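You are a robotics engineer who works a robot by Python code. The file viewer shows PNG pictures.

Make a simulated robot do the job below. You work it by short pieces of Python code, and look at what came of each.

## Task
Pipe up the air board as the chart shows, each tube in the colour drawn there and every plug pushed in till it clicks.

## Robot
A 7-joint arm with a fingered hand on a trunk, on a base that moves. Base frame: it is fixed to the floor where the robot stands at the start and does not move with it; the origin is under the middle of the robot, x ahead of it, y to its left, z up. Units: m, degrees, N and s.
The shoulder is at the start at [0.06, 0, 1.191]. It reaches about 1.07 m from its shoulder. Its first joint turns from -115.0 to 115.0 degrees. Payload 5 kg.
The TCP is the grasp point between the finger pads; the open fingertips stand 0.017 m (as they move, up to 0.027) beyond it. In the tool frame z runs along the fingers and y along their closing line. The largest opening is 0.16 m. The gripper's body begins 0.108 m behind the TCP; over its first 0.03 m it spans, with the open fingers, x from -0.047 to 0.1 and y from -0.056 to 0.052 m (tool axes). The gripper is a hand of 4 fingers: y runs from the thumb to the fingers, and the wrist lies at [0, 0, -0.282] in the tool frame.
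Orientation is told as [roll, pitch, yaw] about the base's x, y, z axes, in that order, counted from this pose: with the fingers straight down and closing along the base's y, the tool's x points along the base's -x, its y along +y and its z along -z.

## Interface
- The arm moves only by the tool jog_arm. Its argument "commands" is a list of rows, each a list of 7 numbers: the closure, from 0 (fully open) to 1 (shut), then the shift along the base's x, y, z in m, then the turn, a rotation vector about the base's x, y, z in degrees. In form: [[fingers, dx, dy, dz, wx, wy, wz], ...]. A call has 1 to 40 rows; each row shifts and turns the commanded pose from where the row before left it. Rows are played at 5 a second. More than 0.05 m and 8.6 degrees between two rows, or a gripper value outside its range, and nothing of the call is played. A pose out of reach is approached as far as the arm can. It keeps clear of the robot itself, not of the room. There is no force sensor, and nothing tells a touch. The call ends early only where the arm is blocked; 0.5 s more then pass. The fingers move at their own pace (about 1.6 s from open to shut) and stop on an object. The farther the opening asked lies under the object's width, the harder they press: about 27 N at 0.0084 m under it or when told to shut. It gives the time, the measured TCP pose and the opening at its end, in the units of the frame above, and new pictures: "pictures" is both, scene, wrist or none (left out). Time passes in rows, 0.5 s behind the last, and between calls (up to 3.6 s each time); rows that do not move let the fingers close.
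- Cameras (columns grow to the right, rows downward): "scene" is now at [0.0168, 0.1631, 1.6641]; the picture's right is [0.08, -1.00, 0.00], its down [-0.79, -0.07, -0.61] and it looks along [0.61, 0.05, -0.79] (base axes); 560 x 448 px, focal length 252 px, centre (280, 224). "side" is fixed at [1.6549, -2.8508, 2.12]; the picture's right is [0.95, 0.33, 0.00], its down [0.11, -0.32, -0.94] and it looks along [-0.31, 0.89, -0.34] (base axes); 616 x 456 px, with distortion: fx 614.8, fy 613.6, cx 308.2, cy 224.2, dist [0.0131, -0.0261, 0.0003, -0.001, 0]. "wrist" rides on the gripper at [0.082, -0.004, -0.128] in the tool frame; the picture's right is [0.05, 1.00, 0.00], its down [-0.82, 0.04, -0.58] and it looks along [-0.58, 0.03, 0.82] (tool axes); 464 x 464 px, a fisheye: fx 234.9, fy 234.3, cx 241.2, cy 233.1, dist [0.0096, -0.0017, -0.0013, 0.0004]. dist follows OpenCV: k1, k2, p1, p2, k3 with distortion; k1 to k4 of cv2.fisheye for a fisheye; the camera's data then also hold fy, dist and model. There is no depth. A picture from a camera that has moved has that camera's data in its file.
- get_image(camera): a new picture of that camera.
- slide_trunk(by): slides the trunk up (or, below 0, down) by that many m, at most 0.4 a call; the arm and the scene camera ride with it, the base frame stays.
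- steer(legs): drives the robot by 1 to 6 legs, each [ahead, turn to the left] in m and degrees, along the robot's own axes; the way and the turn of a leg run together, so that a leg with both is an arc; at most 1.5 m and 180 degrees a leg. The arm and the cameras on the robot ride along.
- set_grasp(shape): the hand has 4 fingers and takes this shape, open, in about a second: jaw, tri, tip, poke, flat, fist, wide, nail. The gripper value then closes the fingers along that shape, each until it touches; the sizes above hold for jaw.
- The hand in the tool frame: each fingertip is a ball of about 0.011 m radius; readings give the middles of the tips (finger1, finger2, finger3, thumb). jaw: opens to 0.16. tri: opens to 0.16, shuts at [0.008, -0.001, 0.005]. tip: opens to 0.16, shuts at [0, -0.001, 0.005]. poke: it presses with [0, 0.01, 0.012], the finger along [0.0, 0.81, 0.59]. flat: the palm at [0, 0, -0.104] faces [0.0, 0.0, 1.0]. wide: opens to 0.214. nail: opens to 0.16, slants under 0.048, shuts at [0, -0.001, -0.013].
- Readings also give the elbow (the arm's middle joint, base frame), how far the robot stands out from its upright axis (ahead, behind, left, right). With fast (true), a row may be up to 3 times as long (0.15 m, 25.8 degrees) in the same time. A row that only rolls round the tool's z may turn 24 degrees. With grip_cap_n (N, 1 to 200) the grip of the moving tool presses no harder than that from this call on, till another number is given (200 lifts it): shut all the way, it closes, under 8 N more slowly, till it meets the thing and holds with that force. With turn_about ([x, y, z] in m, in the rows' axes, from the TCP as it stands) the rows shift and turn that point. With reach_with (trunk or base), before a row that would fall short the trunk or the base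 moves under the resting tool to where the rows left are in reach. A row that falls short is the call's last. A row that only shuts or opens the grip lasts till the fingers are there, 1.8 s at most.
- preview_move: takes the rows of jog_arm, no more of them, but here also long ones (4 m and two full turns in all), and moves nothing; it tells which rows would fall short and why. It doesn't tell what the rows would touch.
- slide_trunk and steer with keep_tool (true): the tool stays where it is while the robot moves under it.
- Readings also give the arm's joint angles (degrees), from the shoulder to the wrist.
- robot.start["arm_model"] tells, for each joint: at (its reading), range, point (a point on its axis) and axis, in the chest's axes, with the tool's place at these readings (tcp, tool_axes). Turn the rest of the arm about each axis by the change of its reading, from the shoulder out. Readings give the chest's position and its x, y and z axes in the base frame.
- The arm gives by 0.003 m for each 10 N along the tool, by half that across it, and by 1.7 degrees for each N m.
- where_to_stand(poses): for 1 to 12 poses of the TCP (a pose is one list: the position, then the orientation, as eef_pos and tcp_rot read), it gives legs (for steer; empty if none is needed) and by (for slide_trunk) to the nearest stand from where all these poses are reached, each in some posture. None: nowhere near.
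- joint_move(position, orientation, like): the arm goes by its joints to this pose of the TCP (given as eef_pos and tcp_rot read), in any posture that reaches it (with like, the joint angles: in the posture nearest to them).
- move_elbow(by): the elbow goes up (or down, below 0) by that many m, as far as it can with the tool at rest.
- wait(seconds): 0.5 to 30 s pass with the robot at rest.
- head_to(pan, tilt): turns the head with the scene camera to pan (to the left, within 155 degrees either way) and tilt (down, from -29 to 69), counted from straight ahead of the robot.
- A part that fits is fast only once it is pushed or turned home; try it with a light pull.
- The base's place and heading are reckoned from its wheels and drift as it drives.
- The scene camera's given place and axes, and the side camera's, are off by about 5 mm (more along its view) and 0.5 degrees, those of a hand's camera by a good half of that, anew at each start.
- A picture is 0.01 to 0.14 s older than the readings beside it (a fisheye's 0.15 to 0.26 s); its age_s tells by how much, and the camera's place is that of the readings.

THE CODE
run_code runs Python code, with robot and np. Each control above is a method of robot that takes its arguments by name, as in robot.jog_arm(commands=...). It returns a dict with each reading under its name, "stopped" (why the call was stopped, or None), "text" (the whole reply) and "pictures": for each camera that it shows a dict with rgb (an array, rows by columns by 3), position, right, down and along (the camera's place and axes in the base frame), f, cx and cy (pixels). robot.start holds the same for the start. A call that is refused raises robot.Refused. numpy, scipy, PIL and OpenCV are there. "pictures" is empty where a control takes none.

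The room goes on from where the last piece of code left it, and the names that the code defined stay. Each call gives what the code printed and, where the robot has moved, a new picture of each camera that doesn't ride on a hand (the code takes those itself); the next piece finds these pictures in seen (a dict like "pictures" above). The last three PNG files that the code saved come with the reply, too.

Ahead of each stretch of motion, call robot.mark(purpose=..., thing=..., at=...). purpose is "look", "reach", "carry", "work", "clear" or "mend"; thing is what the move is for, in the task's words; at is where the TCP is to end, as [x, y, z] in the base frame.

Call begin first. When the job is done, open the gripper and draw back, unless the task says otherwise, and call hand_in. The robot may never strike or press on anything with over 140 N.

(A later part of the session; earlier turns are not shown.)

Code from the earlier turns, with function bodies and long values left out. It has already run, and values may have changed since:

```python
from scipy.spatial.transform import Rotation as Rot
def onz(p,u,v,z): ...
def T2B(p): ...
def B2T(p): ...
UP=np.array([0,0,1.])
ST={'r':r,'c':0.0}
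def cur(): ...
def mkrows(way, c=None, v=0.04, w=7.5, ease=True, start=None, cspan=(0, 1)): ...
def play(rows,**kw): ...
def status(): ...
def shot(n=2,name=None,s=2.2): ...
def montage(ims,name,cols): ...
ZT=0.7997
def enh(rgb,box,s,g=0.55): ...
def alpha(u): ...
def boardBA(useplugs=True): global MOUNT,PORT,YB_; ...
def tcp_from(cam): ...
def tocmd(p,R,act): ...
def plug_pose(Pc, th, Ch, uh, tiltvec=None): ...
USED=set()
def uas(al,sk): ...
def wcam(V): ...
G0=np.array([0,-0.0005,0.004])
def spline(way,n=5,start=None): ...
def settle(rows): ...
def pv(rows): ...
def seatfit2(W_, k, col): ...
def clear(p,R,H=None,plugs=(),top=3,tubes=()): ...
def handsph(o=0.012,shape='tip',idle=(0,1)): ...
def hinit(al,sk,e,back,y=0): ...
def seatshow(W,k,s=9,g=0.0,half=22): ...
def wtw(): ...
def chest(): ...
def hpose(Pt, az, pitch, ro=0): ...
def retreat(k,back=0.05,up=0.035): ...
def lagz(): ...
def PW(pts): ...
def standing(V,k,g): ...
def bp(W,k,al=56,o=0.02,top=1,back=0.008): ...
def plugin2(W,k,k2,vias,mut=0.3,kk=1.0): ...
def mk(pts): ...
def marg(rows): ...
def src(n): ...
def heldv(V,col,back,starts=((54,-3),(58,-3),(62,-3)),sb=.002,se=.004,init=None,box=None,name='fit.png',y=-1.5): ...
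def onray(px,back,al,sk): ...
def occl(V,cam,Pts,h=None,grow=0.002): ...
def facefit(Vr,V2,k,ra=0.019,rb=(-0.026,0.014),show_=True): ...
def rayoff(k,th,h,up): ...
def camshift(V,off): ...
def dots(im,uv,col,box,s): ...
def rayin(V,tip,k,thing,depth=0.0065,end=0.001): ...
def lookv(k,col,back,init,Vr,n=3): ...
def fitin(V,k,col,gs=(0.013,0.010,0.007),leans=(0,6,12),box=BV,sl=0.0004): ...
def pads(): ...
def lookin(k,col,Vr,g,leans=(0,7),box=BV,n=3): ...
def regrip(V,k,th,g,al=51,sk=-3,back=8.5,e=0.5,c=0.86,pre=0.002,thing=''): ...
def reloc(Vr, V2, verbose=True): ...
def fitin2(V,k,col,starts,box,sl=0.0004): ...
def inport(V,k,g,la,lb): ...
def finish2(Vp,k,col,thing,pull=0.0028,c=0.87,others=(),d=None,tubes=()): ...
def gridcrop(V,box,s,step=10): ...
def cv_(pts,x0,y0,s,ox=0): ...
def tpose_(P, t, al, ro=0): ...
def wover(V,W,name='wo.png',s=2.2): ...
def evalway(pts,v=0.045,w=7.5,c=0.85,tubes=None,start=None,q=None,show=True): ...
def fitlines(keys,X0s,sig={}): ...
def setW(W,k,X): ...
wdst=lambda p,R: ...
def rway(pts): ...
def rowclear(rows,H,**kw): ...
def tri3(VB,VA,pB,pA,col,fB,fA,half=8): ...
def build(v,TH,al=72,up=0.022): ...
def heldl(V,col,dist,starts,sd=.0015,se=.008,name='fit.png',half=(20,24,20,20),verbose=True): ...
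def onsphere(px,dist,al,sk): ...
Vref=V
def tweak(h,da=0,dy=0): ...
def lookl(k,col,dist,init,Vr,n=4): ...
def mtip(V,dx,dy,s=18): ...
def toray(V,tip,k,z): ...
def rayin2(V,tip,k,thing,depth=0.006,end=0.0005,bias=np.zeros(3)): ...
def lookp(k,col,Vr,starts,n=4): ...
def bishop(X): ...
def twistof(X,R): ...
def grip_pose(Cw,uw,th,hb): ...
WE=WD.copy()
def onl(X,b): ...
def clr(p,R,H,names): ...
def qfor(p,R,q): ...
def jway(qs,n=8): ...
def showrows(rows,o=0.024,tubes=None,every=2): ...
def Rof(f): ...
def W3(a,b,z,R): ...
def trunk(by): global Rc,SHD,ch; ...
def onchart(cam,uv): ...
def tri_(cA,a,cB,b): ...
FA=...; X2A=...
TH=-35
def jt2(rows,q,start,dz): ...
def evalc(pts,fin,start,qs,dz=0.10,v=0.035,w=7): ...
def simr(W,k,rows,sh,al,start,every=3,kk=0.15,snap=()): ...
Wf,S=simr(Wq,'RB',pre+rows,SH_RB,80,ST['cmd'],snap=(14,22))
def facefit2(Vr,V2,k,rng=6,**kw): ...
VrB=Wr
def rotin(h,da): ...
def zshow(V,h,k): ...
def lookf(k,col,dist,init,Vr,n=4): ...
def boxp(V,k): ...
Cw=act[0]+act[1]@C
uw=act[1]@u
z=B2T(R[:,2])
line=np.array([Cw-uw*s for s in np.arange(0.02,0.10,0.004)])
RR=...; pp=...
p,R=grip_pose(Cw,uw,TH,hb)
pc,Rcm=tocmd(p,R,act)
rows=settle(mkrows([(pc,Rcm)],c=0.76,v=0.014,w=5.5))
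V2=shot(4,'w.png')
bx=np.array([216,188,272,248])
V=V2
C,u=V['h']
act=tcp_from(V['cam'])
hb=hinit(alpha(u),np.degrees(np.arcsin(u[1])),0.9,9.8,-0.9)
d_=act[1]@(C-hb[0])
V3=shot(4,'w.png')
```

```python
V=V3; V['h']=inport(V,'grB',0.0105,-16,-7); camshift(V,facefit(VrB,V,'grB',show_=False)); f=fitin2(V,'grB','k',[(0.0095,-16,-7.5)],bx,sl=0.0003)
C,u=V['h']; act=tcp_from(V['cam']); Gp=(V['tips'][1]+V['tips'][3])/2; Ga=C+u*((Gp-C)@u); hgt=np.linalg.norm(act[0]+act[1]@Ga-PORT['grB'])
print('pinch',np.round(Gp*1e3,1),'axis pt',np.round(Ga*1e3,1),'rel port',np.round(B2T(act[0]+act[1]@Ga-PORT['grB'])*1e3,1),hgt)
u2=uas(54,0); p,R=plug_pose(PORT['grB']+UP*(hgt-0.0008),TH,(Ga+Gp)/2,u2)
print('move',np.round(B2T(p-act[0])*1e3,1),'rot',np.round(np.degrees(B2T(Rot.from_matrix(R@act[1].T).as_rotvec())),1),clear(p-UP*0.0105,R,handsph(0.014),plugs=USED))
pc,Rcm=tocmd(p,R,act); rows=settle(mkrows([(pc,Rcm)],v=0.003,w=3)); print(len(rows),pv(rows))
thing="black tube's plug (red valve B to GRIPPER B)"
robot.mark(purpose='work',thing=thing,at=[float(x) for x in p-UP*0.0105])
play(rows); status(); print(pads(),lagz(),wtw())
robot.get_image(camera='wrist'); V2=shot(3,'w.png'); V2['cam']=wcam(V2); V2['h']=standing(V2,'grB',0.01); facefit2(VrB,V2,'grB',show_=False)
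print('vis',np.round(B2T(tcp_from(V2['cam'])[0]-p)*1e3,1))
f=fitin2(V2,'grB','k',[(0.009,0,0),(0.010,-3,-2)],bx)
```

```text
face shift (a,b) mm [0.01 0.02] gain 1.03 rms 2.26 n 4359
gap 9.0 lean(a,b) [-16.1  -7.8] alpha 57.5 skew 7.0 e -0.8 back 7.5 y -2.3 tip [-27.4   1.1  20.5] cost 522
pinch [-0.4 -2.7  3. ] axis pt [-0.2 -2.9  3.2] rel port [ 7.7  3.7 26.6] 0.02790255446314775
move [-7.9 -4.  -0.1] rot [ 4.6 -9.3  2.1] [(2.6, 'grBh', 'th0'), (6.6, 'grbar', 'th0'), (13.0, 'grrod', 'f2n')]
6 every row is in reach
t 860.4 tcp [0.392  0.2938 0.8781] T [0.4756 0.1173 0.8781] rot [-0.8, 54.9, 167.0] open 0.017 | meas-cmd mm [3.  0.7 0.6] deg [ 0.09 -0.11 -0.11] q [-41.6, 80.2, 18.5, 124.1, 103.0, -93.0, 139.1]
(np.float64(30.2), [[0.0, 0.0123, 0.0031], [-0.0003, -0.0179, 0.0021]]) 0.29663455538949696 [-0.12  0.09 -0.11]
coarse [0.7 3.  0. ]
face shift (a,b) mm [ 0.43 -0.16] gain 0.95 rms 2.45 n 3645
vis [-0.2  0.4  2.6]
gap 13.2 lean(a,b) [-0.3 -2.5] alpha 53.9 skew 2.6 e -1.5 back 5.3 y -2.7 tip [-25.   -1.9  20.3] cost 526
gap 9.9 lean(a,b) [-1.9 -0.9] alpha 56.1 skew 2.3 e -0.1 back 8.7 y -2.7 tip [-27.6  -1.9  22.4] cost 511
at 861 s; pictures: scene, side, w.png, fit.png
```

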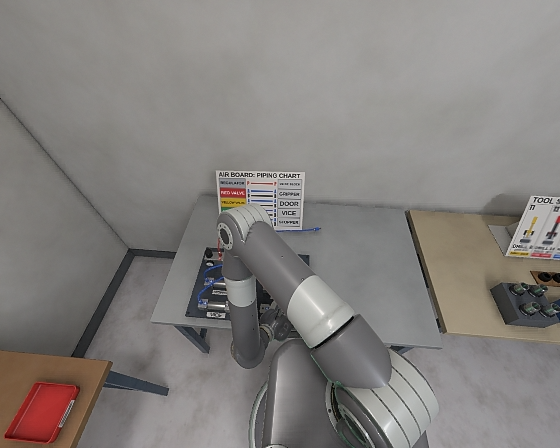

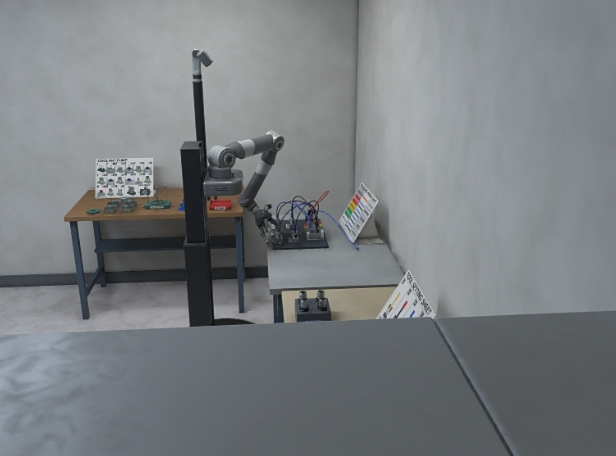

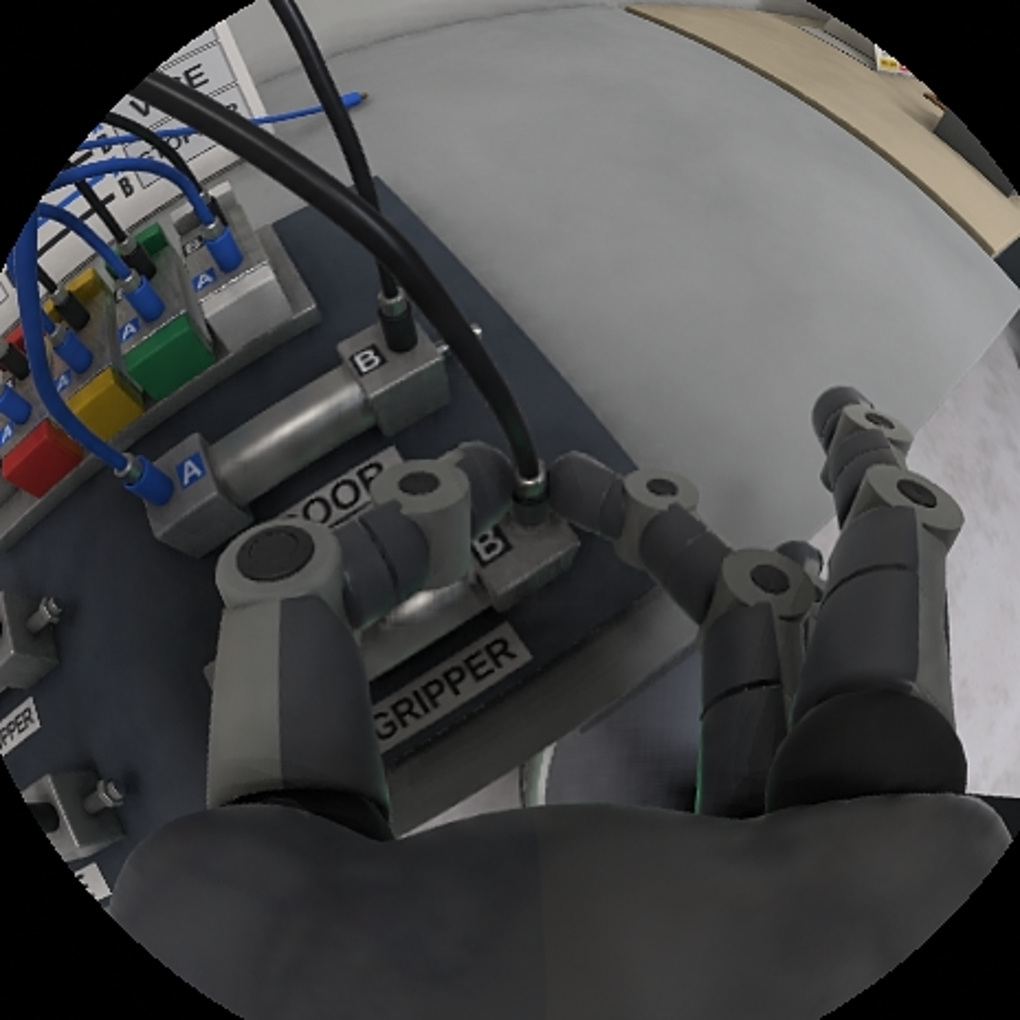

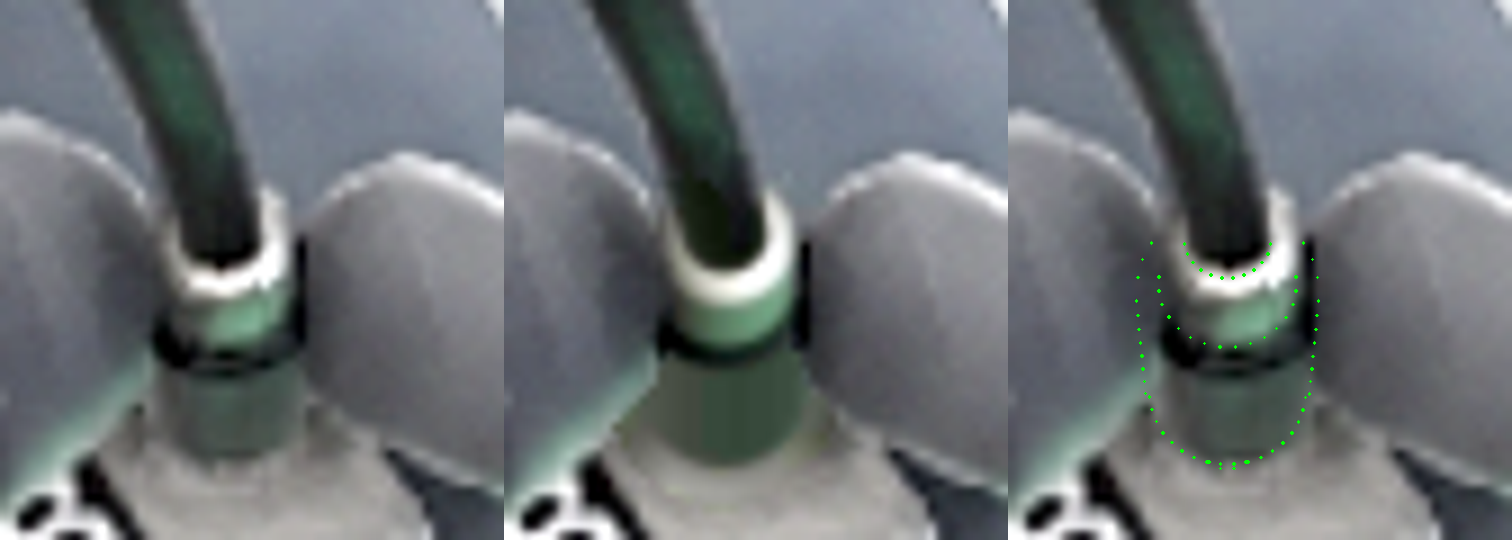

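```python
V=V2; z_s=cur()[0][2]; ST['l0']=0.0005; dd=T2B(np.array([-0.0005,-0.0003,0]))
play([[1,float(dd[0]),float(dd[1]),-0.002,0,0,0]]+[[1,0,0,-0.002,0,0,0]]*3); status(); print('down %.1f'%((z_s-cur()[0][2])*1e3),'lag %.1f'%lagz(),pads(),wtw())
robot.get_image(camera='wrist'); V3=shot(2); reloc(V,V3)
print('vis',np.round(B2T(tcp_from(V3['cam'])[0]-tcp_from(V['cam'])[0])*1e3,1))
f=fitin2(V3,'grB','k',[(0.003,0,0),(0.006,0,0)],bx)
```

```text
t 861.9 tcp [0.3908 0.2922 0.8724] T [0.4739 0.1163 0.8724] rot [-0.8, 55.1, 167.1] open 0.0169 | meas-cmd mm [ 2.2 -0.4  2.9] deg [ 0.05 -0.31 -0.01] q [-42.0, 81.1, 18.2, 123.2, 102.9, -92.9, 139.2]
down 5.7 lag 2.4 (np.float64(30.2), [[0.0, 0.0123, 0.0031], [-0.0003, -0.0179, 0.0021]]) [-0.11  0.29 -0.01]
reloc n 120 inliers 96 median 0.14 dv [-1.63 -0.77  1.39 -0.   -0.1   0.08]
vis [-0.8  0.3 -4.9]
gap 7.1 lean(a,b) [-0.2 -2.2] alpha 54.0 skew 2.2 e -0.5 back 6.5 y -2.4 tip [-25.4  -1.7  21.8] cost 502
gap 5.0 lean(a,b) [-0.8 -1.8] alpha 54.8 skew 2.2 e 0.2 back 8.6 y -2.4 tip [-26.9  -1.6  23.2] cost 502
at 862 s; pictures: scene, side, fit.png
```

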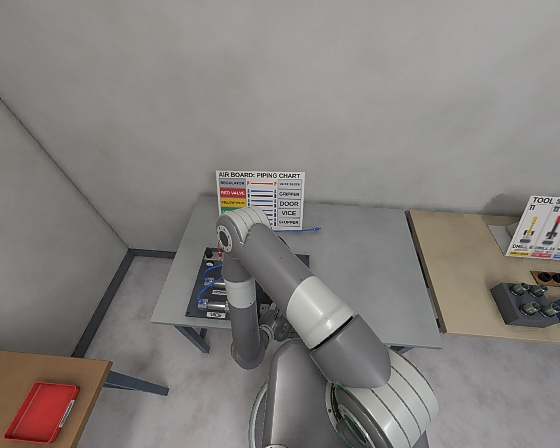

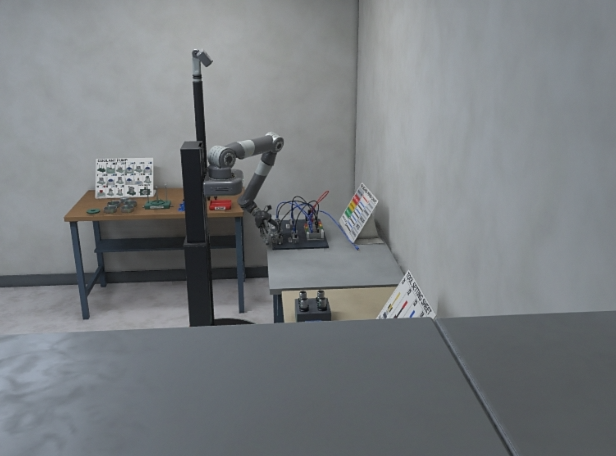

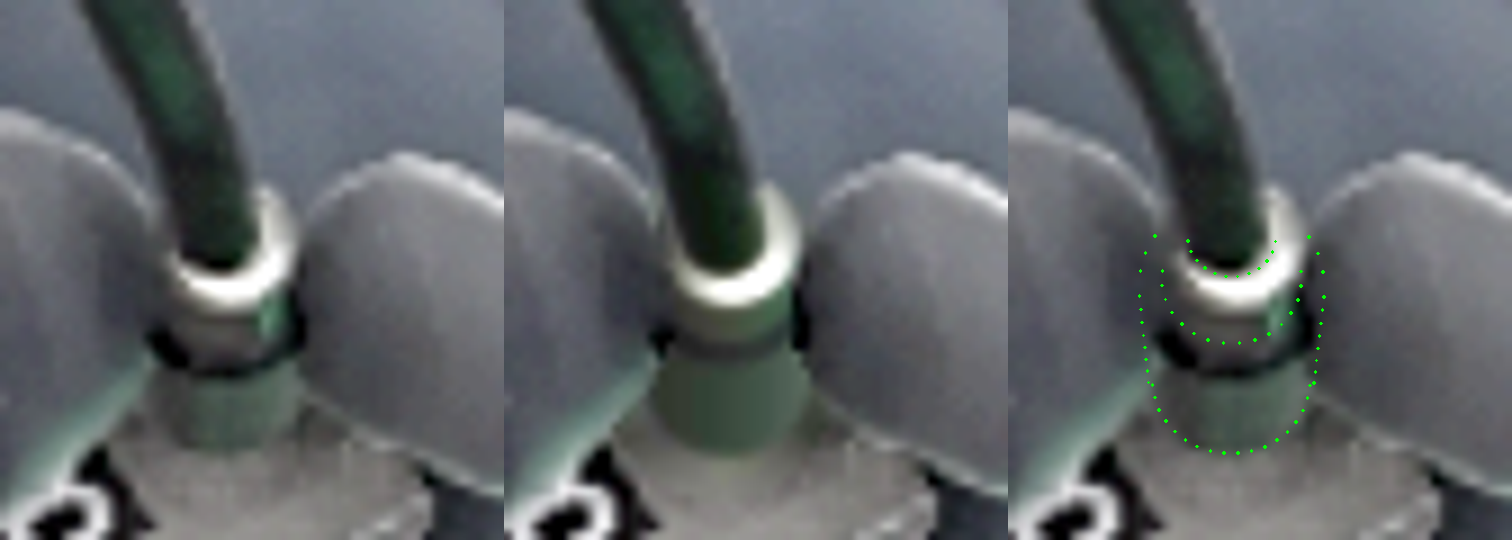

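```python
play([[1,0,0,-0.00235,0,0,0]]*3); status(); print('down %.1f'%((z_s-cur()[0][2])*1e3),'lag %.1f'%lagz(),pads(),wtw())
robot.get_image(camera='wrist'); V4=shot(2); reloc(V3,V4)
print('vis',np.round(B2T(tcp_from(V4['cam'])[0]-tcp_from(V['cam'])[0])*1e3,1))
montage([enh(v['rgb'],bx,9,.6) for v in (V,V3,V4)],'m.png',3)
```

```text
t 862.8 tcp [0.392  0.2927 0.8657] T [0.4752 0.1163 0.8657] rot [-0.8, 55.1, 167.1] open 0.0169 | meas-cmd mm [3.4 0.1 3.2] deg [ 0.05 -0.31 -0.01] q [-42.3, 82.0, 17.8, 122.3, 102.5, -92.7, 139.2]
down 12.4 lag 2.7 (np.float64(30.2), [[0.0, 0.0123, 0.0031], [-0.0003, -0.0179, 0.0021]]) [-0.11  0.29 -0.01]
reloc n 117 inliers 98 median 0.12 dv [-2.36 -1.31  2.63  0.05 -0.16  0.08]
vis [ -0.2   0.6 -10.4]
at 863 s; pictures: scene, side, m.png
```

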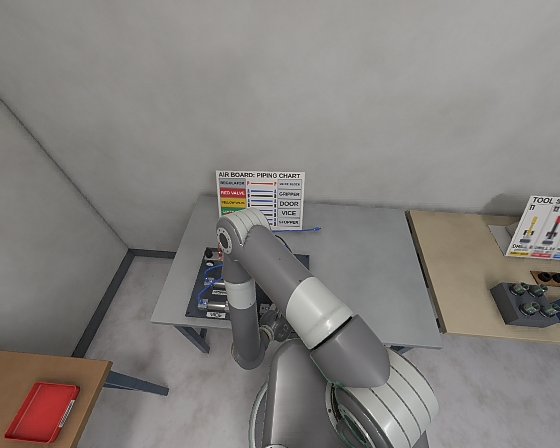

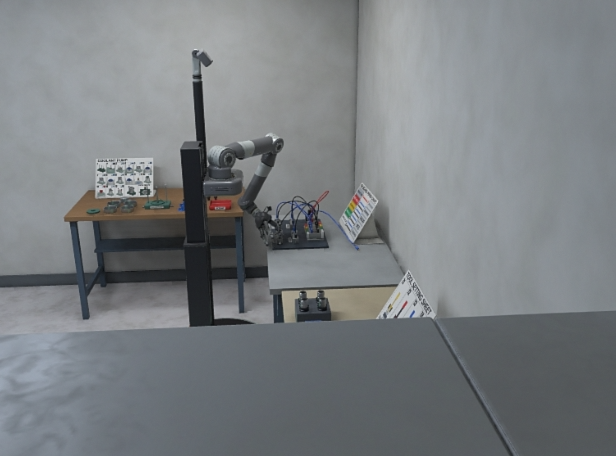

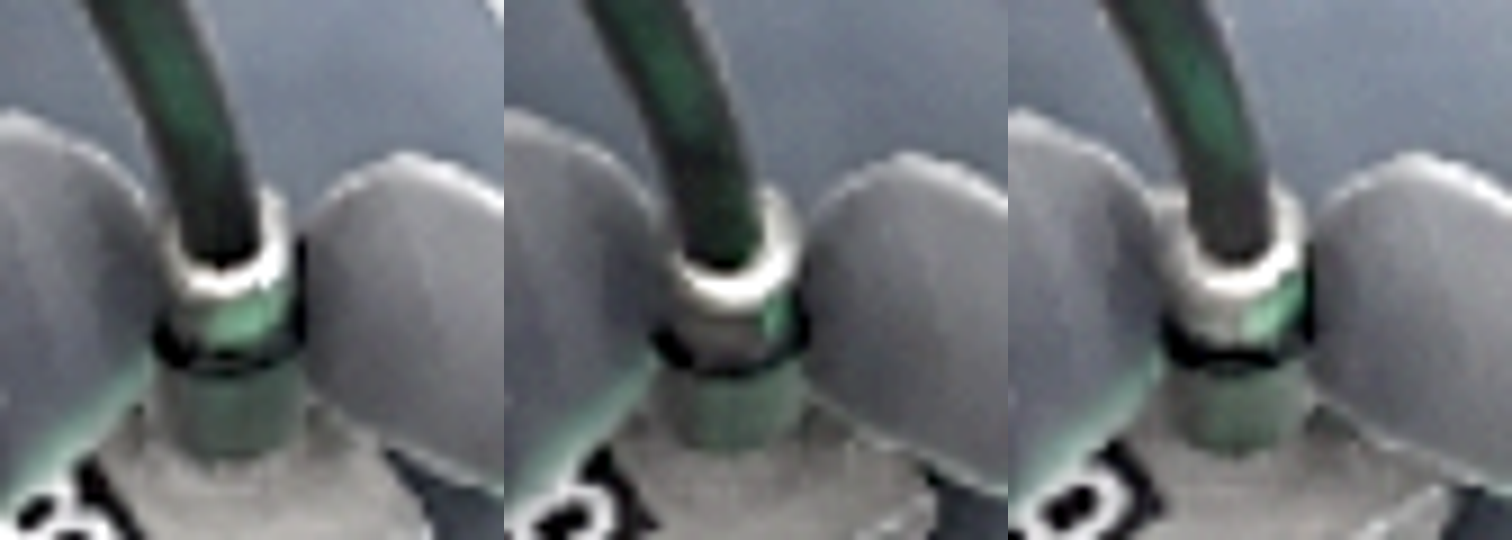

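```python
z1=cur()[0][2]
play([[1,0,0,-0.0016,0,0,0]]*2); status(); print('down %.1f'%((z1-cur()[0][2])*1e3),'lag %.1f'%lagz(),pads(),wtw())
robot.get_image(camera='wrist'); V5=shot(2); reloc(V4,V5)
print('vis',np.round(B2T(tcp_from(V5['cam'])[0]-tcp_from(V4['cam'])[0])*1e3,1))
montage([enh(v['rgb'],bx,9,.6) for v in (V3,V4,V5)],'m.png',3)
```

```text
t 863.4 tcp [0.3925 0.2915 0.8652] T [0.4752 0.115  0.8652] rot [-0.9, 55.2, 167.2] open 0.017 | meas-cmd mm [ 3.9 -1.1  5.9] deg [ 0.08 -0.42  0.18] q [-42.4, 82.2, 17.8, 122.1, 102.6, -92.7, 139.3]
down 0.5 lag 5.4 (np.float64(30.2), [[0.0, 0.0123, 0.0031], [-0.0003, -0.0179, 0.0021]]) [-0.17  0.39  0.18]
reloc n 127 inliers 113 median 0.13 dv [-1.91  0.1   1.87  0.09 -0.32  0.09]
vis [ 0.1 -0.4 -2.1]
at 863 s; pictures: scene, side, m.png
```

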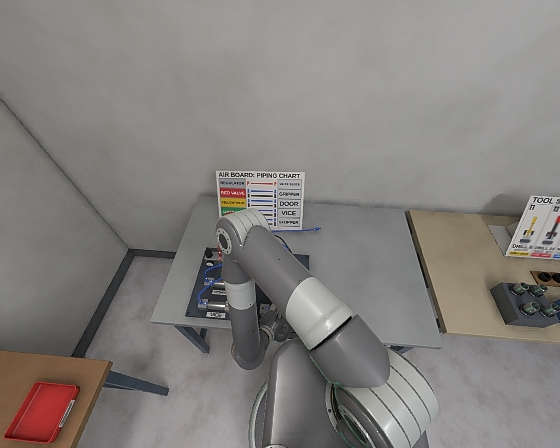

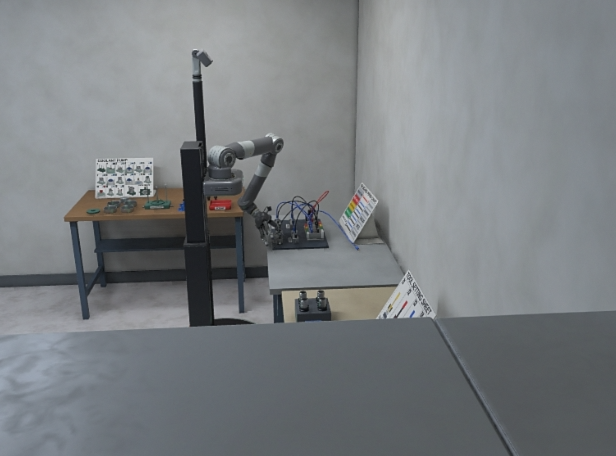

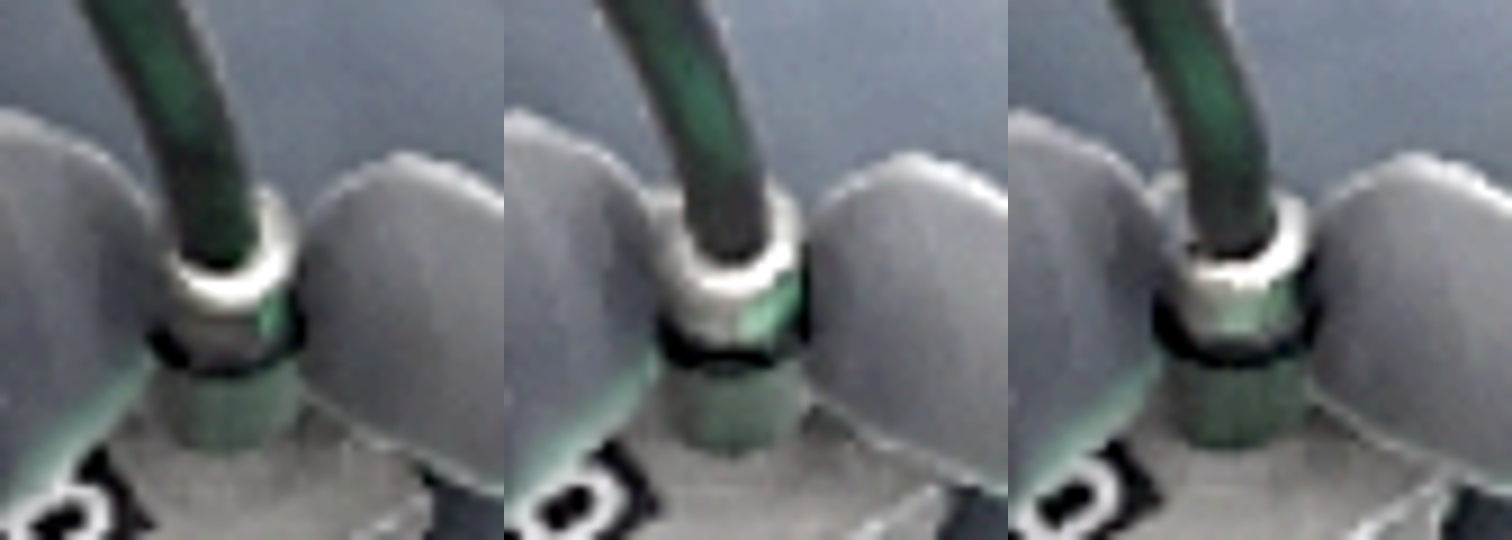

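```python
Vp=V5; d=retreat('grB',back=0.05,up=0.03)
W_=finish2(Vp,'grB','k',thing,pull=0.0033,others=[('doB','k'),('doA','b')],d=d,c=0.84)
```

```text
retreat (0.8, 'plug grB', 'th0')
reloc n 127 inliers 113 median 0.10 dv [-1.29 -0.32  0.53  0.04 -0.22  0.2 ]
PULL rise enc 2.0 vis 1.2 lag -1.3
((6.4, 'plug grB', 'th0'), 0) every row is in reach
t 866.4 tcp [0.3514 0.301  0.9271] T [0.4411 0.1398 0.9271] rot [-0.7, 54.8, 167.2] open 0.0249 | meas-cmd mm [ 2.9 -0.2  0.6] deg [ 0.06 -0.    0.01] q [-45.3, 73.6, 23.3, 129.1, 111.5, -94.3, 139.4]
loc {} dv [0. 0. 0. 0. 0. 0.]
grB gap 6.6 lean [1.7 3.2] cost 482
doB gap 5.7 lean [-0.4  1.5] cost 608
doA gap 4.8 lean [-1.3 -0.1] cost 300
at 866 s; pictures: scene, side, w.png, seat.png
```

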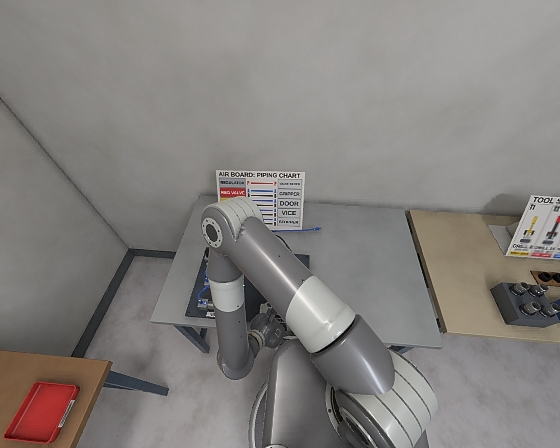

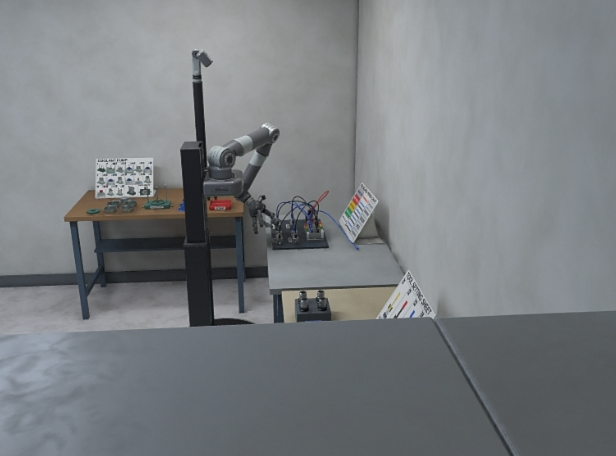

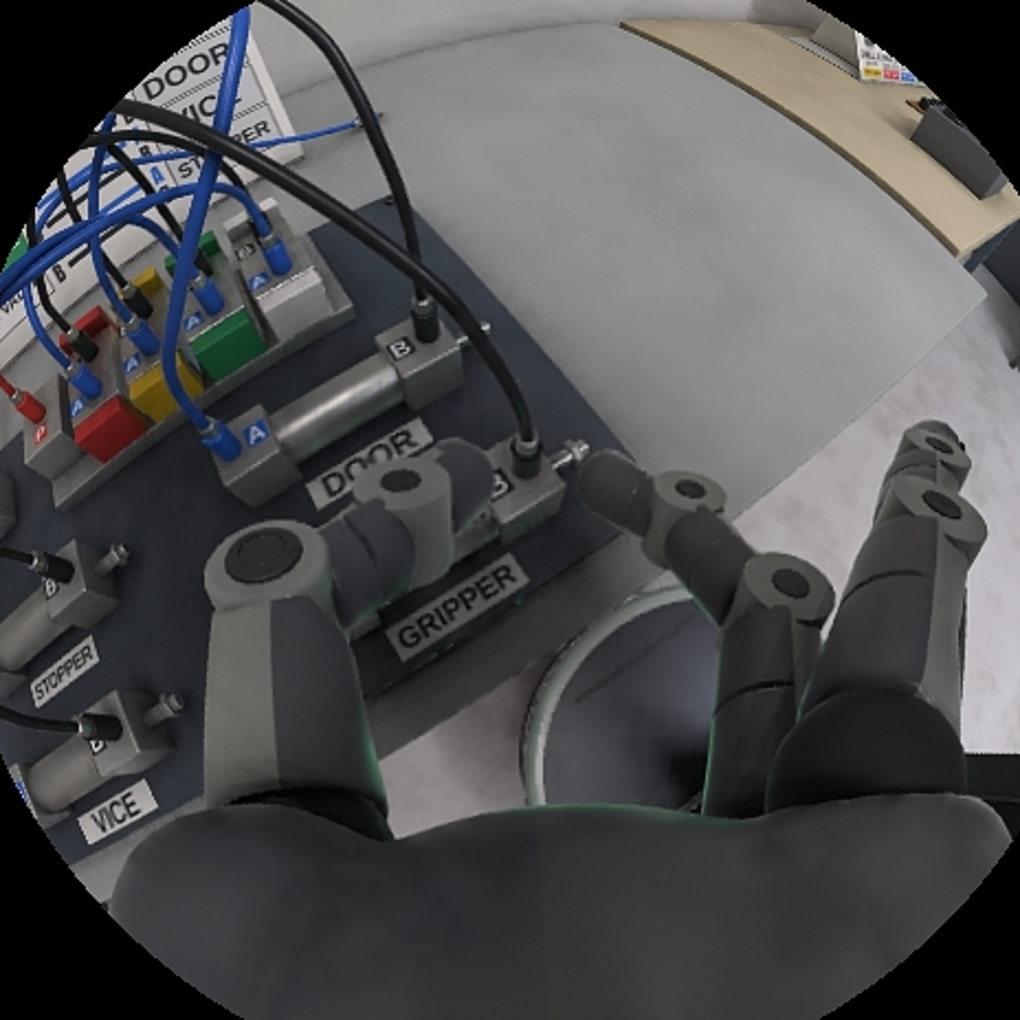

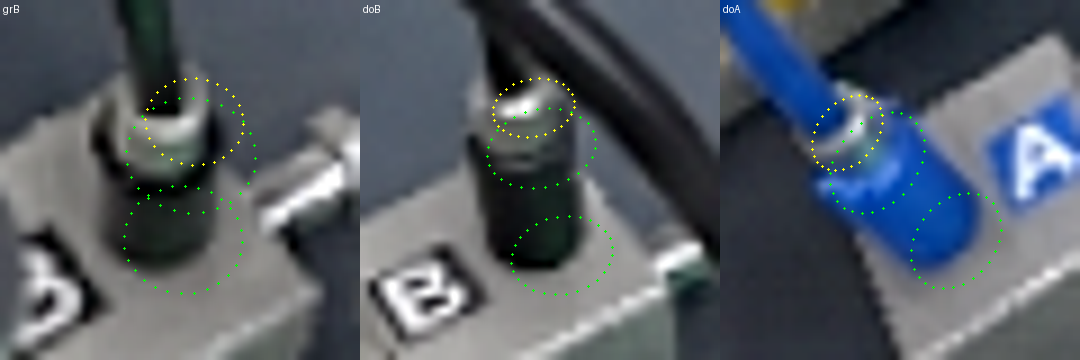

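```python
W_=shot(8); W_['cam']=wcam(W_); WgrB=W_; ims=[]
for k_,c_,Vr_ in (('grB','k',VrB),('doB','k',Vref)):
    Wc=dict(W_); Wc['h']=standing(Wc,k_,0); facefit2(Vr_,Wc,k_,show_=(k_=='grB')); seatfit2(Wc,k_,c_); ims.append(seatshow(Wc,k_,s=12,half=20))
seatfit2(Wc,'doA','b'); ims.append(seatshow(Wc,'doA',s=12,half=20))
montage(ims,'seat.png',3)
```

```text
coarse [0.73 3.   1.5 ]
face shift (a,b) mm [0.28 0.12] gain 0.88 rms 2.96 n 3143
grB gap 0.8 lean [0.6 0.6] cost 286
coarse [0.67 4.5  1.5 ]
face shift (a,b) mm [0.13 0.09] gain 0.91 rms 3.05 n 4958
doB gap 0.1 lean [ 0.5 -1.7] cost 340
doA gap -1.0 lean [-0.7  0.2] cost 293
at 866 s; pictures: face.png, seat.png
```

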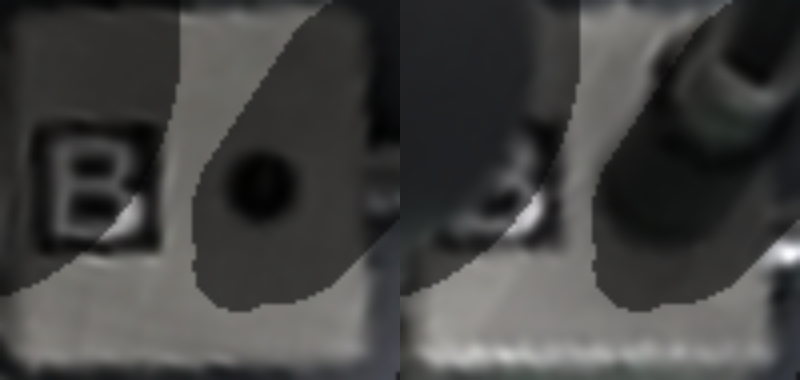

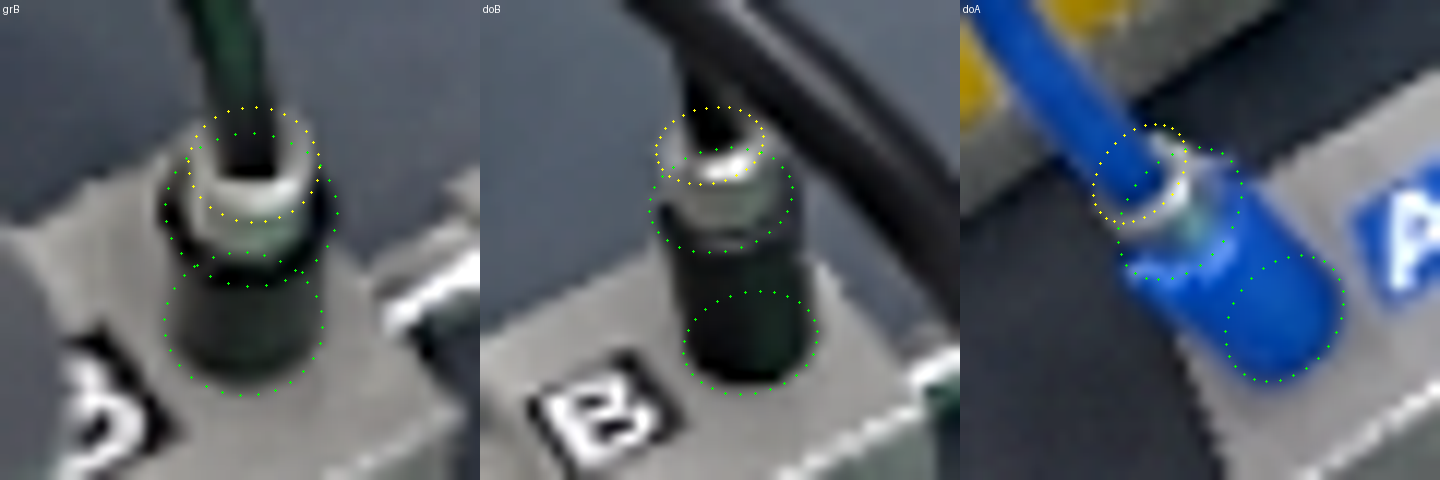

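```python
WE.T['RB']=Wf.T['RB'].copy()
for k_ in ('YA','YB','GB','WB','RA'): WE.T[k_]=Wf.T[k_].copy()
WE.plugged('RB','grB'); WE.relax(n=25); TW=WE.tubes()
Wc=dict(W_); Wc['h']=standing(Wc,'grB',0); facefit2(VrB,Wc,'grB',show_=False); wover(Wc,WE)
H=handsph(0.024)
for b in (0.06,0.07,0.08):
    P=onl(np.vstack([X2A,[FA+[-0.003,0.018,0.002]]]),b); print('b',b,P); P[2]=ZT+0.0178
    for az in (-100,-105,-110,-115,-120):
        print(az,[ (pit,)+tuple(x[0] for x in sorted(clr(*hpose(P,az,pit,0),H,('chart',)),key=lambda x:x[1]))+(round(wdst(*hpose(P,az,pit,0)),3),) for pit in (84,90,96)])
```

```text
coarse [0.73 3.   1.5 ]
face shift (a,b) mm [0.28 0.12] gain 0.88 rms 2.96 n 3143
b 0.06 [0.9002 0.06   0.8109]
-100 [(84, -3.2, np.float64(0.788)), (90, 3.0, np.float64(0.779)), (96, 9.5, np.float64(0.773))]
-105 [(84, 2.3, np.float64(0.79)), (90, 9.1, np.float64(0.779)), (96, 15.5, np.float64(0.77))]
-110 [(84, 6.9, np.float64(0.793)), (90, 15.4, np.float64(0.779)), (96, 21.6, np.float64(0.768))]
-115 [(84, 11.8, np.float64(0.795)), (90, 20.9, np.float64(0.779)), (96, 27.6, np.float64(0.766))]
-120 [(84, 14.5, np.float64(0.797)), (90, 25.8, np.float64(0.779)), (96, 29.0, np.float64(0.764))]
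b 0.07 [0.8983 0.07   0.8132]
-100 [(84, -13.3, np.float64(0.788)), (90, -7.2, np.float64(0.779)), (96, -0.6, np.float64(0.771))]
-105 [(84, -7.0, np.float64(0.79)), (90, -1.0, np.float64(0.778)), (96, 5.4, np.float64(0.769))]
-110 [(84, -2.1, np.float64(0.792)), (90, 5.3, np.float64(0.778)), (96, 11.5, np.float64(0.767))]
-115 [(84, 2.5, np.float64(0.794)), (90, 11.6, np.float64(0.778)), (96, 17.5, np.float64(0.765))]
-120 [(84, 7.6, np.float64(0.796)), (90, 16.4, np.float64(0.778)), (96, 23.5, np.float64(0.762))]
b 0.08 [0.8961 0.08   0.8161]
-100 [(84, -23.5, np.float64(0.787)), (90, -17.3, np.float64(0.778)), (96, -10.7, np.float64(0.77))]
-105 [(84, -17.2, np.float64(0.789)), (90, -11.1, np.float64(0.778)), (96, -4.7, np.float64(0.768))]
-110 [(84, -10.7, np.float64(0.792)), (90, -4.9, np.float64(0.778)), (96, 1.3, np.float64(0.766))]
-115 [(84, -5.5, np.float64(0.794)), (90, 1.5, np.float64(0.778)), (96, 7.4, np.float64(0.763))]
-120 [(84, -1.5, np.float64(0.796)), (90, 7.8, np.float64(0.777)), (96, 13.4, np.float64(0.761))]
at 866 s; pictures: wo.png
```

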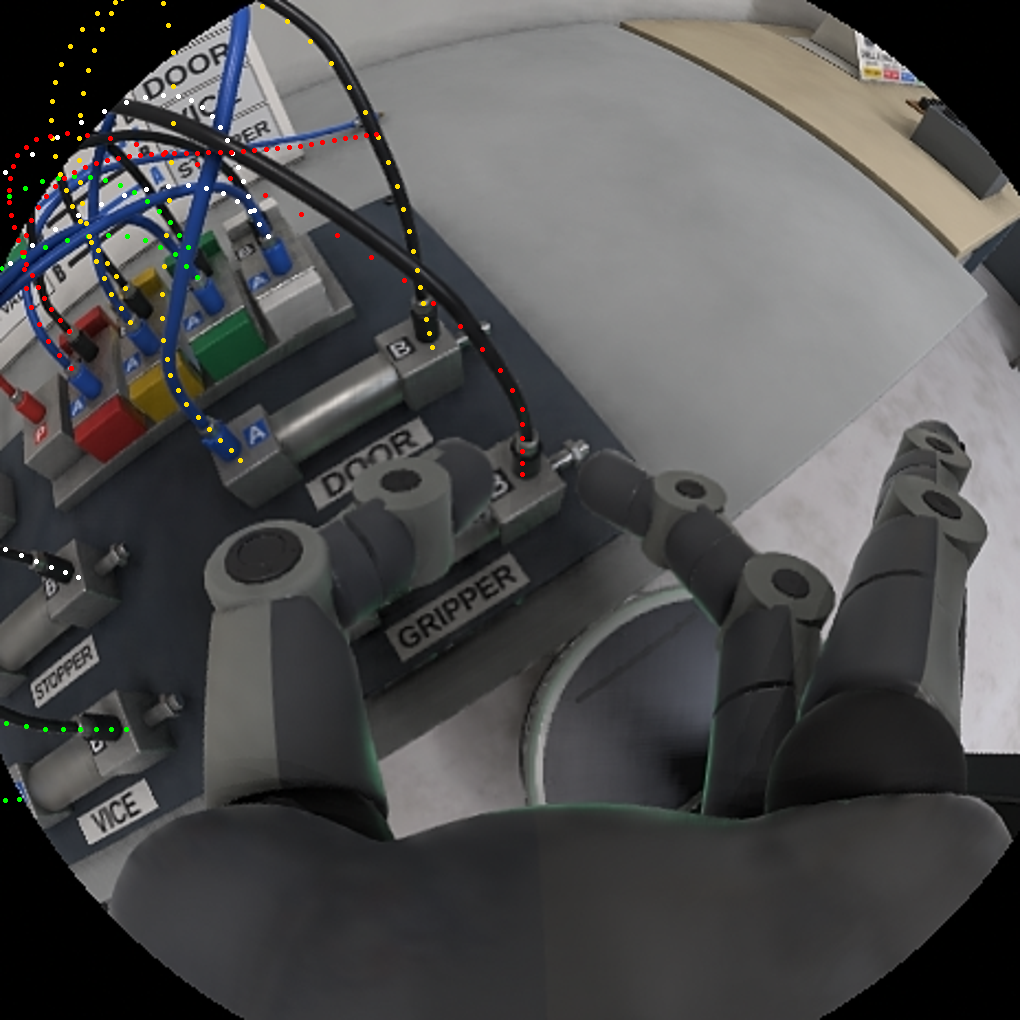

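```python
ch,Rc=chest(); SHD=np.array([0.174,-0.016,ch[2]+0.0015])
LA=hpose(np.array([0.815,0.035,0.89]),250,96,0)
qa=np.array(ST['r']['joint angles'],float); qb,e=qfor(*LA,[36,91,72,75,120,-82,-100]); print(qb,e)
for vias in ([(0.445,0.06,0.93,0.12),(0.52,-0.02,0.935,0.33),(0.62,-0.045,0.935,0.55),(0.72,-0.02,0.92,0.78)],[(0.45,0.055,0.925,0.10),(0.525,-0.025,0.92,0.28),(0.625,-0.05,0.92,0.5),(0.725,-0.025,0.91,0.76)]):
    way=[W3(a,b,z,Rof(f)) for a,b,z,f in vias]+[LA]
    rows=settle(mkrows(spline(way),c=0.85,v=0.045,w=7.5)); showrows(rows); print(pv(rows))
```

```text
[ 35.9387  95.5662  69.7302  76.7829 113.2561 -75.155  -98.1881] 3.515720312361421e-05
0 [0.438 0.126 0.927] tilt 53 to -37 wd 0.40 [-43, 73, 24, 131, 110, -93, 136] el 1.44 (16.5, 'RB', 'thn')
2 [0.443 0.067 0.93 ] tilt 49 to -44 wd 0.36 [-31, 71, 24, 137, 103, -90, 121] el 1.46 (20.1, 'plug grB', 'th0')
4 [0.466 0.021 0.932] tilt 44 to -52 wd 0.35 [-17, 67, 24, 140, 95, -84, 97] el 1.48 (20.1, 'RB', 'th2')
6 [ 0.503 -0.01   0.934] tilt 38 to -60 wd 0.36 [-3, 62, 25, 138, 91, -75, 67] el 1.52 (41.8, 'RB', 'th2')
8 [ 0.548 -0.032  0.936] tilt 32 to -68 wd 0.39 [8, 59, 27, 132, 93, -66, 33] el 1.54 (56.4, 'YB', 'palm')
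10 [ 0.595 -0.043  0.936] tilt 25 to -78 wd 0.44 [17, 58, 31, 123, 102, -59, -2] el 1.54 (62.5, 'YB', 'palm')
12 [ 0.643 -0.043  0.933] tilt 19 to -89 wd 0.50 [24, 62, 36, 112, 113, -59, -33] el 1.52 (84.1, 'YB', 'th2')
14 [ 0.692 -0.031  0.926] tilt 11 to -103 wd 0.56 [30, 68, 43, 101, 121, -62, -59] el 1.48 (101.3, 'table', 'thn')
16 [ 0.746 -0.007  0.914] tilt 4 to -113 wd 0.61 [32, 76, 49, 90, 123, -63, -80] el 1.44 (91.1, 'plate', 'thn')
18 [0.802 0.026 0.899] tilt 4 to 67 wd 0.65 [32, 84, 55, 80, 123, -63, -99] el 1.38 (70.1, 'plate', 'thn')
20 [0.816 0.034 0.895] tilt 6 to 70 wd 0.66 [31, 86, 57, 77, 123, -63, -104] el 1.37 (67.1, 'chart', 'f10')
rows 21 margin [69, 69, 90, 7, 41, 71, 36] err 0.0001 clear (10.3, 'plug grB', 'thn') maxstep 17
every row is in reach
0 [0.44  0.121 0.926] tilt 53 to -37 wd 0.40 [-43, 73, 23, 131, 109, -93, 137] el 1.44 (12.4, 'RB', 'thn')
2 [0.452 0.05  0.925] tilt 49 to -44 wd 0.36 [-29, 72, 21, 138, 99, -89, 121] el 1.45 (17.2, 'RB', 'th1')
4 [0.486 0.001 0.922] tilt 44 to -52 wd 0.35 [-15, 68, 20, 138, 90, -82, 95] el 1.48 (26.1, 'plug grB', 'thk2')
6 [ 0.531 -0.028  0.92 ] tilt 38 to -60 wd 0.38 [-2, 63, 21, 134, 87, -71, 63] el 1.51 (58.8, 'RB', 'th2')
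8 [ 0.577 -0.044  0.92 ] tilt 32 to -68 wd 0.42 [7, 60, 23, 127, 92, -61, 28] el 1.53 (49.5, 'YB', 'palm')
10 [ 0.622 -0.05   0.92 ] tilt 25 to -78 wd 0.47 [14, 60, 27, 117, 103, -56, -6] el 1.53 (67.3, 'YB', 'palm')
12 [ 0.665 -0.046  0.918] tilt 18 to -89 wd 0.53 [22, 64, 33, 107, 115, -57, -37] el 1.51 (89.1, 'table', 'thn')
14 [ 0.708 -0.033  0.912] tilt 11 to -103 wd 0.58 [27, 70, 40, 97, 123, -60, -62] el 1.47 (88.0, 'table', 'thn')
16 [ 0.756 -0.007  0.905] tilt 4 to -108 wd 0.62 [30, 76, 47, 88, 125, -62, -81] el 1.43 (83.6, 'table', 'thn')
18 [0.804 0.025 0.897] tilt 4 to 66 wd 0.65 [31, 83, 53, 80, 124, -61, -100] el 1.39 (68.8, 'plate', 'thn')
20 [0.816 0.034 0.895] tilt 6 to 70 wd 0.66 [31, 85, 55, 77, 125, -61, -105] el 1.38 (67.1, 'chart', 'f10')
rows 21 margin [69, 70, 92, 8, 39, 71, 35] err 0.0000 clear (10.7, 'plug grB', 'th0') maxstep 17
every row is in reach
at 866 s; pictures: scene, side
```

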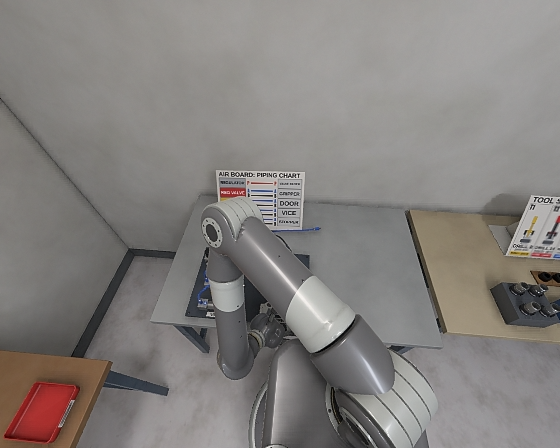

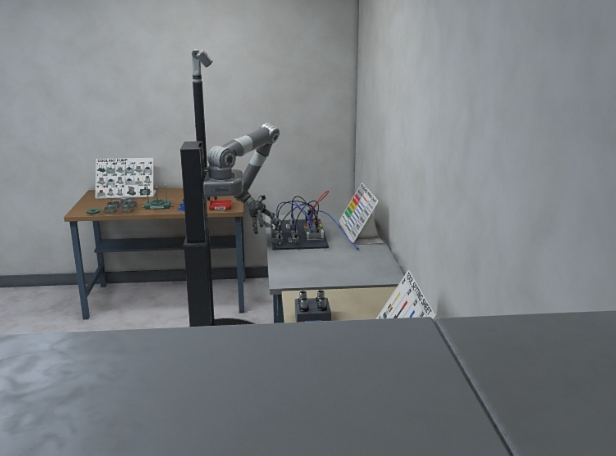

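```python
vias=[(0.433,0.065,0.925,0.13),(0.51,-0.025,0.925,0.33),(0.62,-0.05,0.925,0.55),(0.72,-0.022,0.915,0.78)]
way=[W3(a,b,z,Rof(f)) for a,b,z,f in vias]+[LA]
rows=settle(mkrows(spline(way),c=0.85,v=0.045,w=7.5)); showrows(rows,every=4); t=pv(rows); print(t)
if t.startswith('every'):
    thing="blue tube (red valve A to GRIPPER A)"
    robot.mark(purpose='reach',thing=thing,at=[float(x) for x in T2B(np.array([0.895,0.078,0.8225]))])
    play(rows); status(); robot.get_image(camera='wrist'); VA=shot(4,'w.png')
```

```text
0 [0.436 0.128 0.926] tilt 53 to -36 wd 0.40 [-43, 74, 24, 131, 110, -94, 136] el 1.44 (20.3, 'RB', 'thn')
4 [0.45  0.028 0.925] tilt 44 to -52 wd 0.35 [-19, 70, 24, 139, 97, -86, 100] el 1.47 (23.1, 'RB', 'thk2')
8 [ 0.541 -0.039  0.925] tilt 32 to -68 wd 0.39 [8, 60, 26, 132, 91, -66, 35] el 1.53 (60.9, 'YB', 'palm')
12 [ 0.644 -0.047  0.924] tilt 18 to -89 wd 0.50 [24, 63, 35, 112, 112, -58, -33] el 1.52 (87.7, 'YB', 'th2')
16 [ 0.746 -0.008  0.91 ] tilt 4 to -113 wd 0.61 [32, 76, 49, 90, 123, -63, -80] el 1.43 (88.6, 'plate', 'thn')
20 [0.816 0.034 0.895] tilt 6 to 70 wd 0.66 [31, 86, 57, 77, 123, -63, -104] el 1.37 (67.1, 'chart', 'f10')
rows 21 margin [69, 69, 90, 8, 41, 70, 36] err 0.0001 clear (12.8, 'plug grB', 'thn') maxstep 18
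every row is in reach
t 871.1 tcp [0.7404 0.3496 0.8963] T [0.8181 0.0325 0.8963] rot [0.1, 5.9, -87.1] open 0.0263 | meas-cmd mm [ 2.8 -0.6  1.3] deg [-0.09 -0.1  -0.11] q [30.8, 85.7, 56.2, 76.4, 124.2, -62.5, -104.5]
at 871 s; pictures: scene, side, w.png
```

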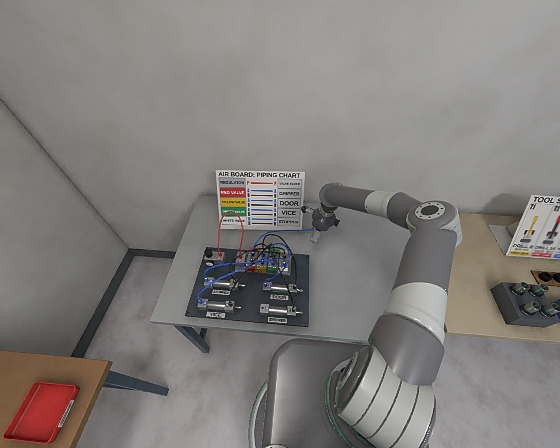

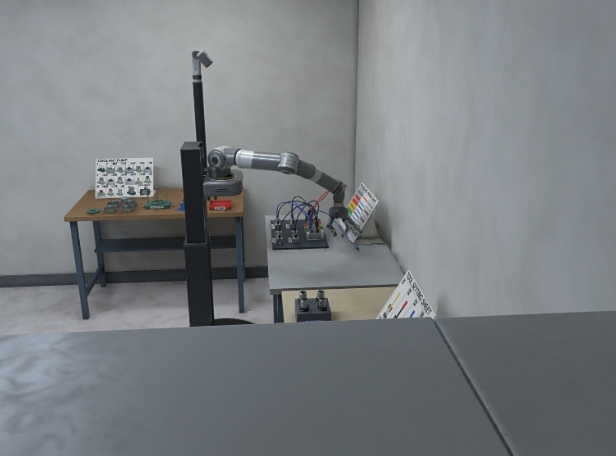

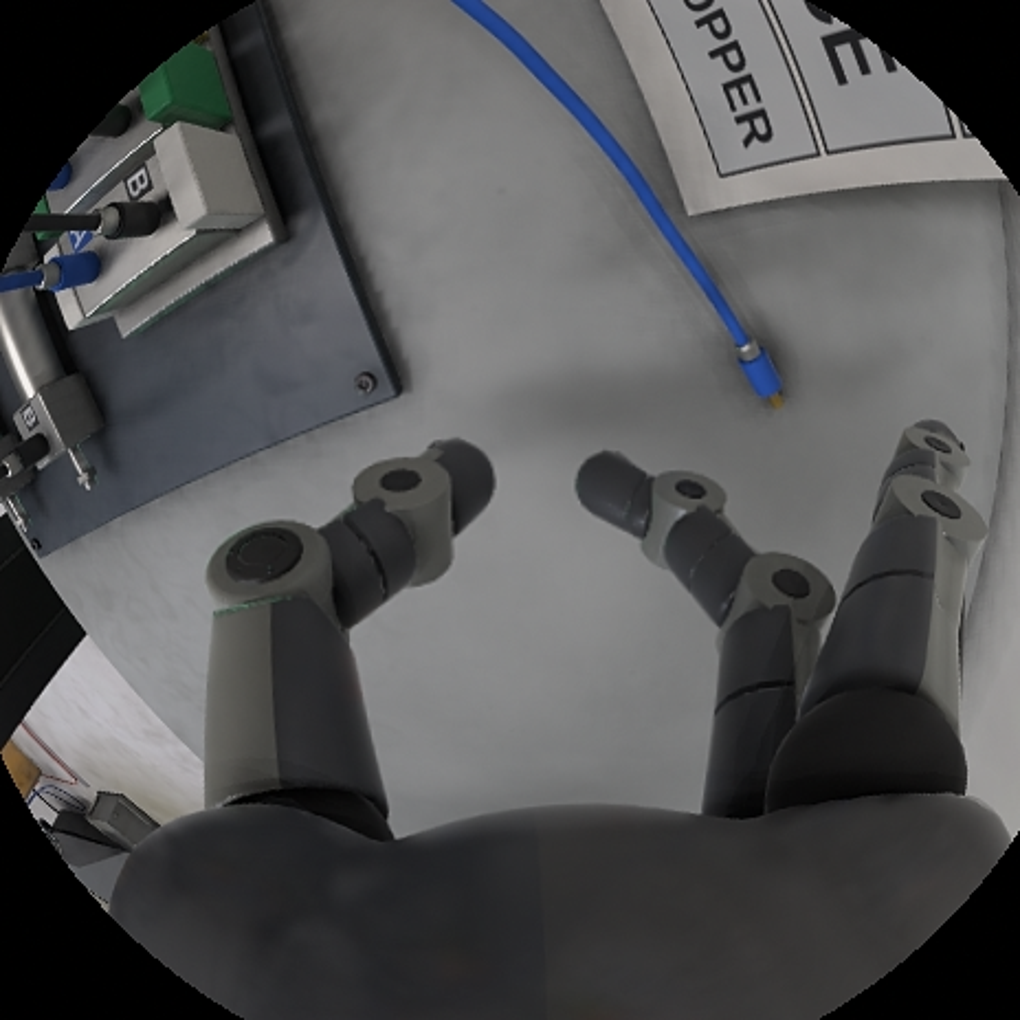

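```python
camA=wcam(VA); Fp=B2T(onz(camA,*PW([(762,375)])[0],ZT+0.0068)); print(Fp)
for uv,h_ in (((745,342),0.008),((720,303),0.012),((700,273),0.016),((670,232),0.022),((640,187),0.03)): print(np.round(B2T(onz(camA,*PW([uv])[0],ZT+h_)),4))
print([onchart(camA,uv) for uv in [(688,214),(800,196),(900,185),(1000,181)]])
for az in (-105,-110,-115):
    P=np.array([0.900,0.072,ZT+0.0178]); print(az,clr(*hpose(P,az,96,0),handsph(0.028),('chart',)),wdst(*hpose(P,az,96,0)))
```

```text
[0.9275 0.0158 0.8065]
[0.921  0.0338 0.8077]
[0.9111 0.0549 0.8117]
[0.9038 0.0703 0.8157]
[0.8938 0.0901 0.8217]
[0.885  0.11   0.8297]
[array([-0.0004,  0.0006]), array([-0.0019,  0.0586]), array([-0.0023,  0.0986]), array([-0.0024,  0.1328])]
-105 [(3.5, 'chart', 'f1k2')] 0.7690201052377057
-110 [(9.6, 'chart', 'f1k2')] 0.7667160479621488
-115 [(15.6, 'chart', 'f1k2')] 0.7644974119220636
at 871 s; pictures: none, as the robot has not moved
```

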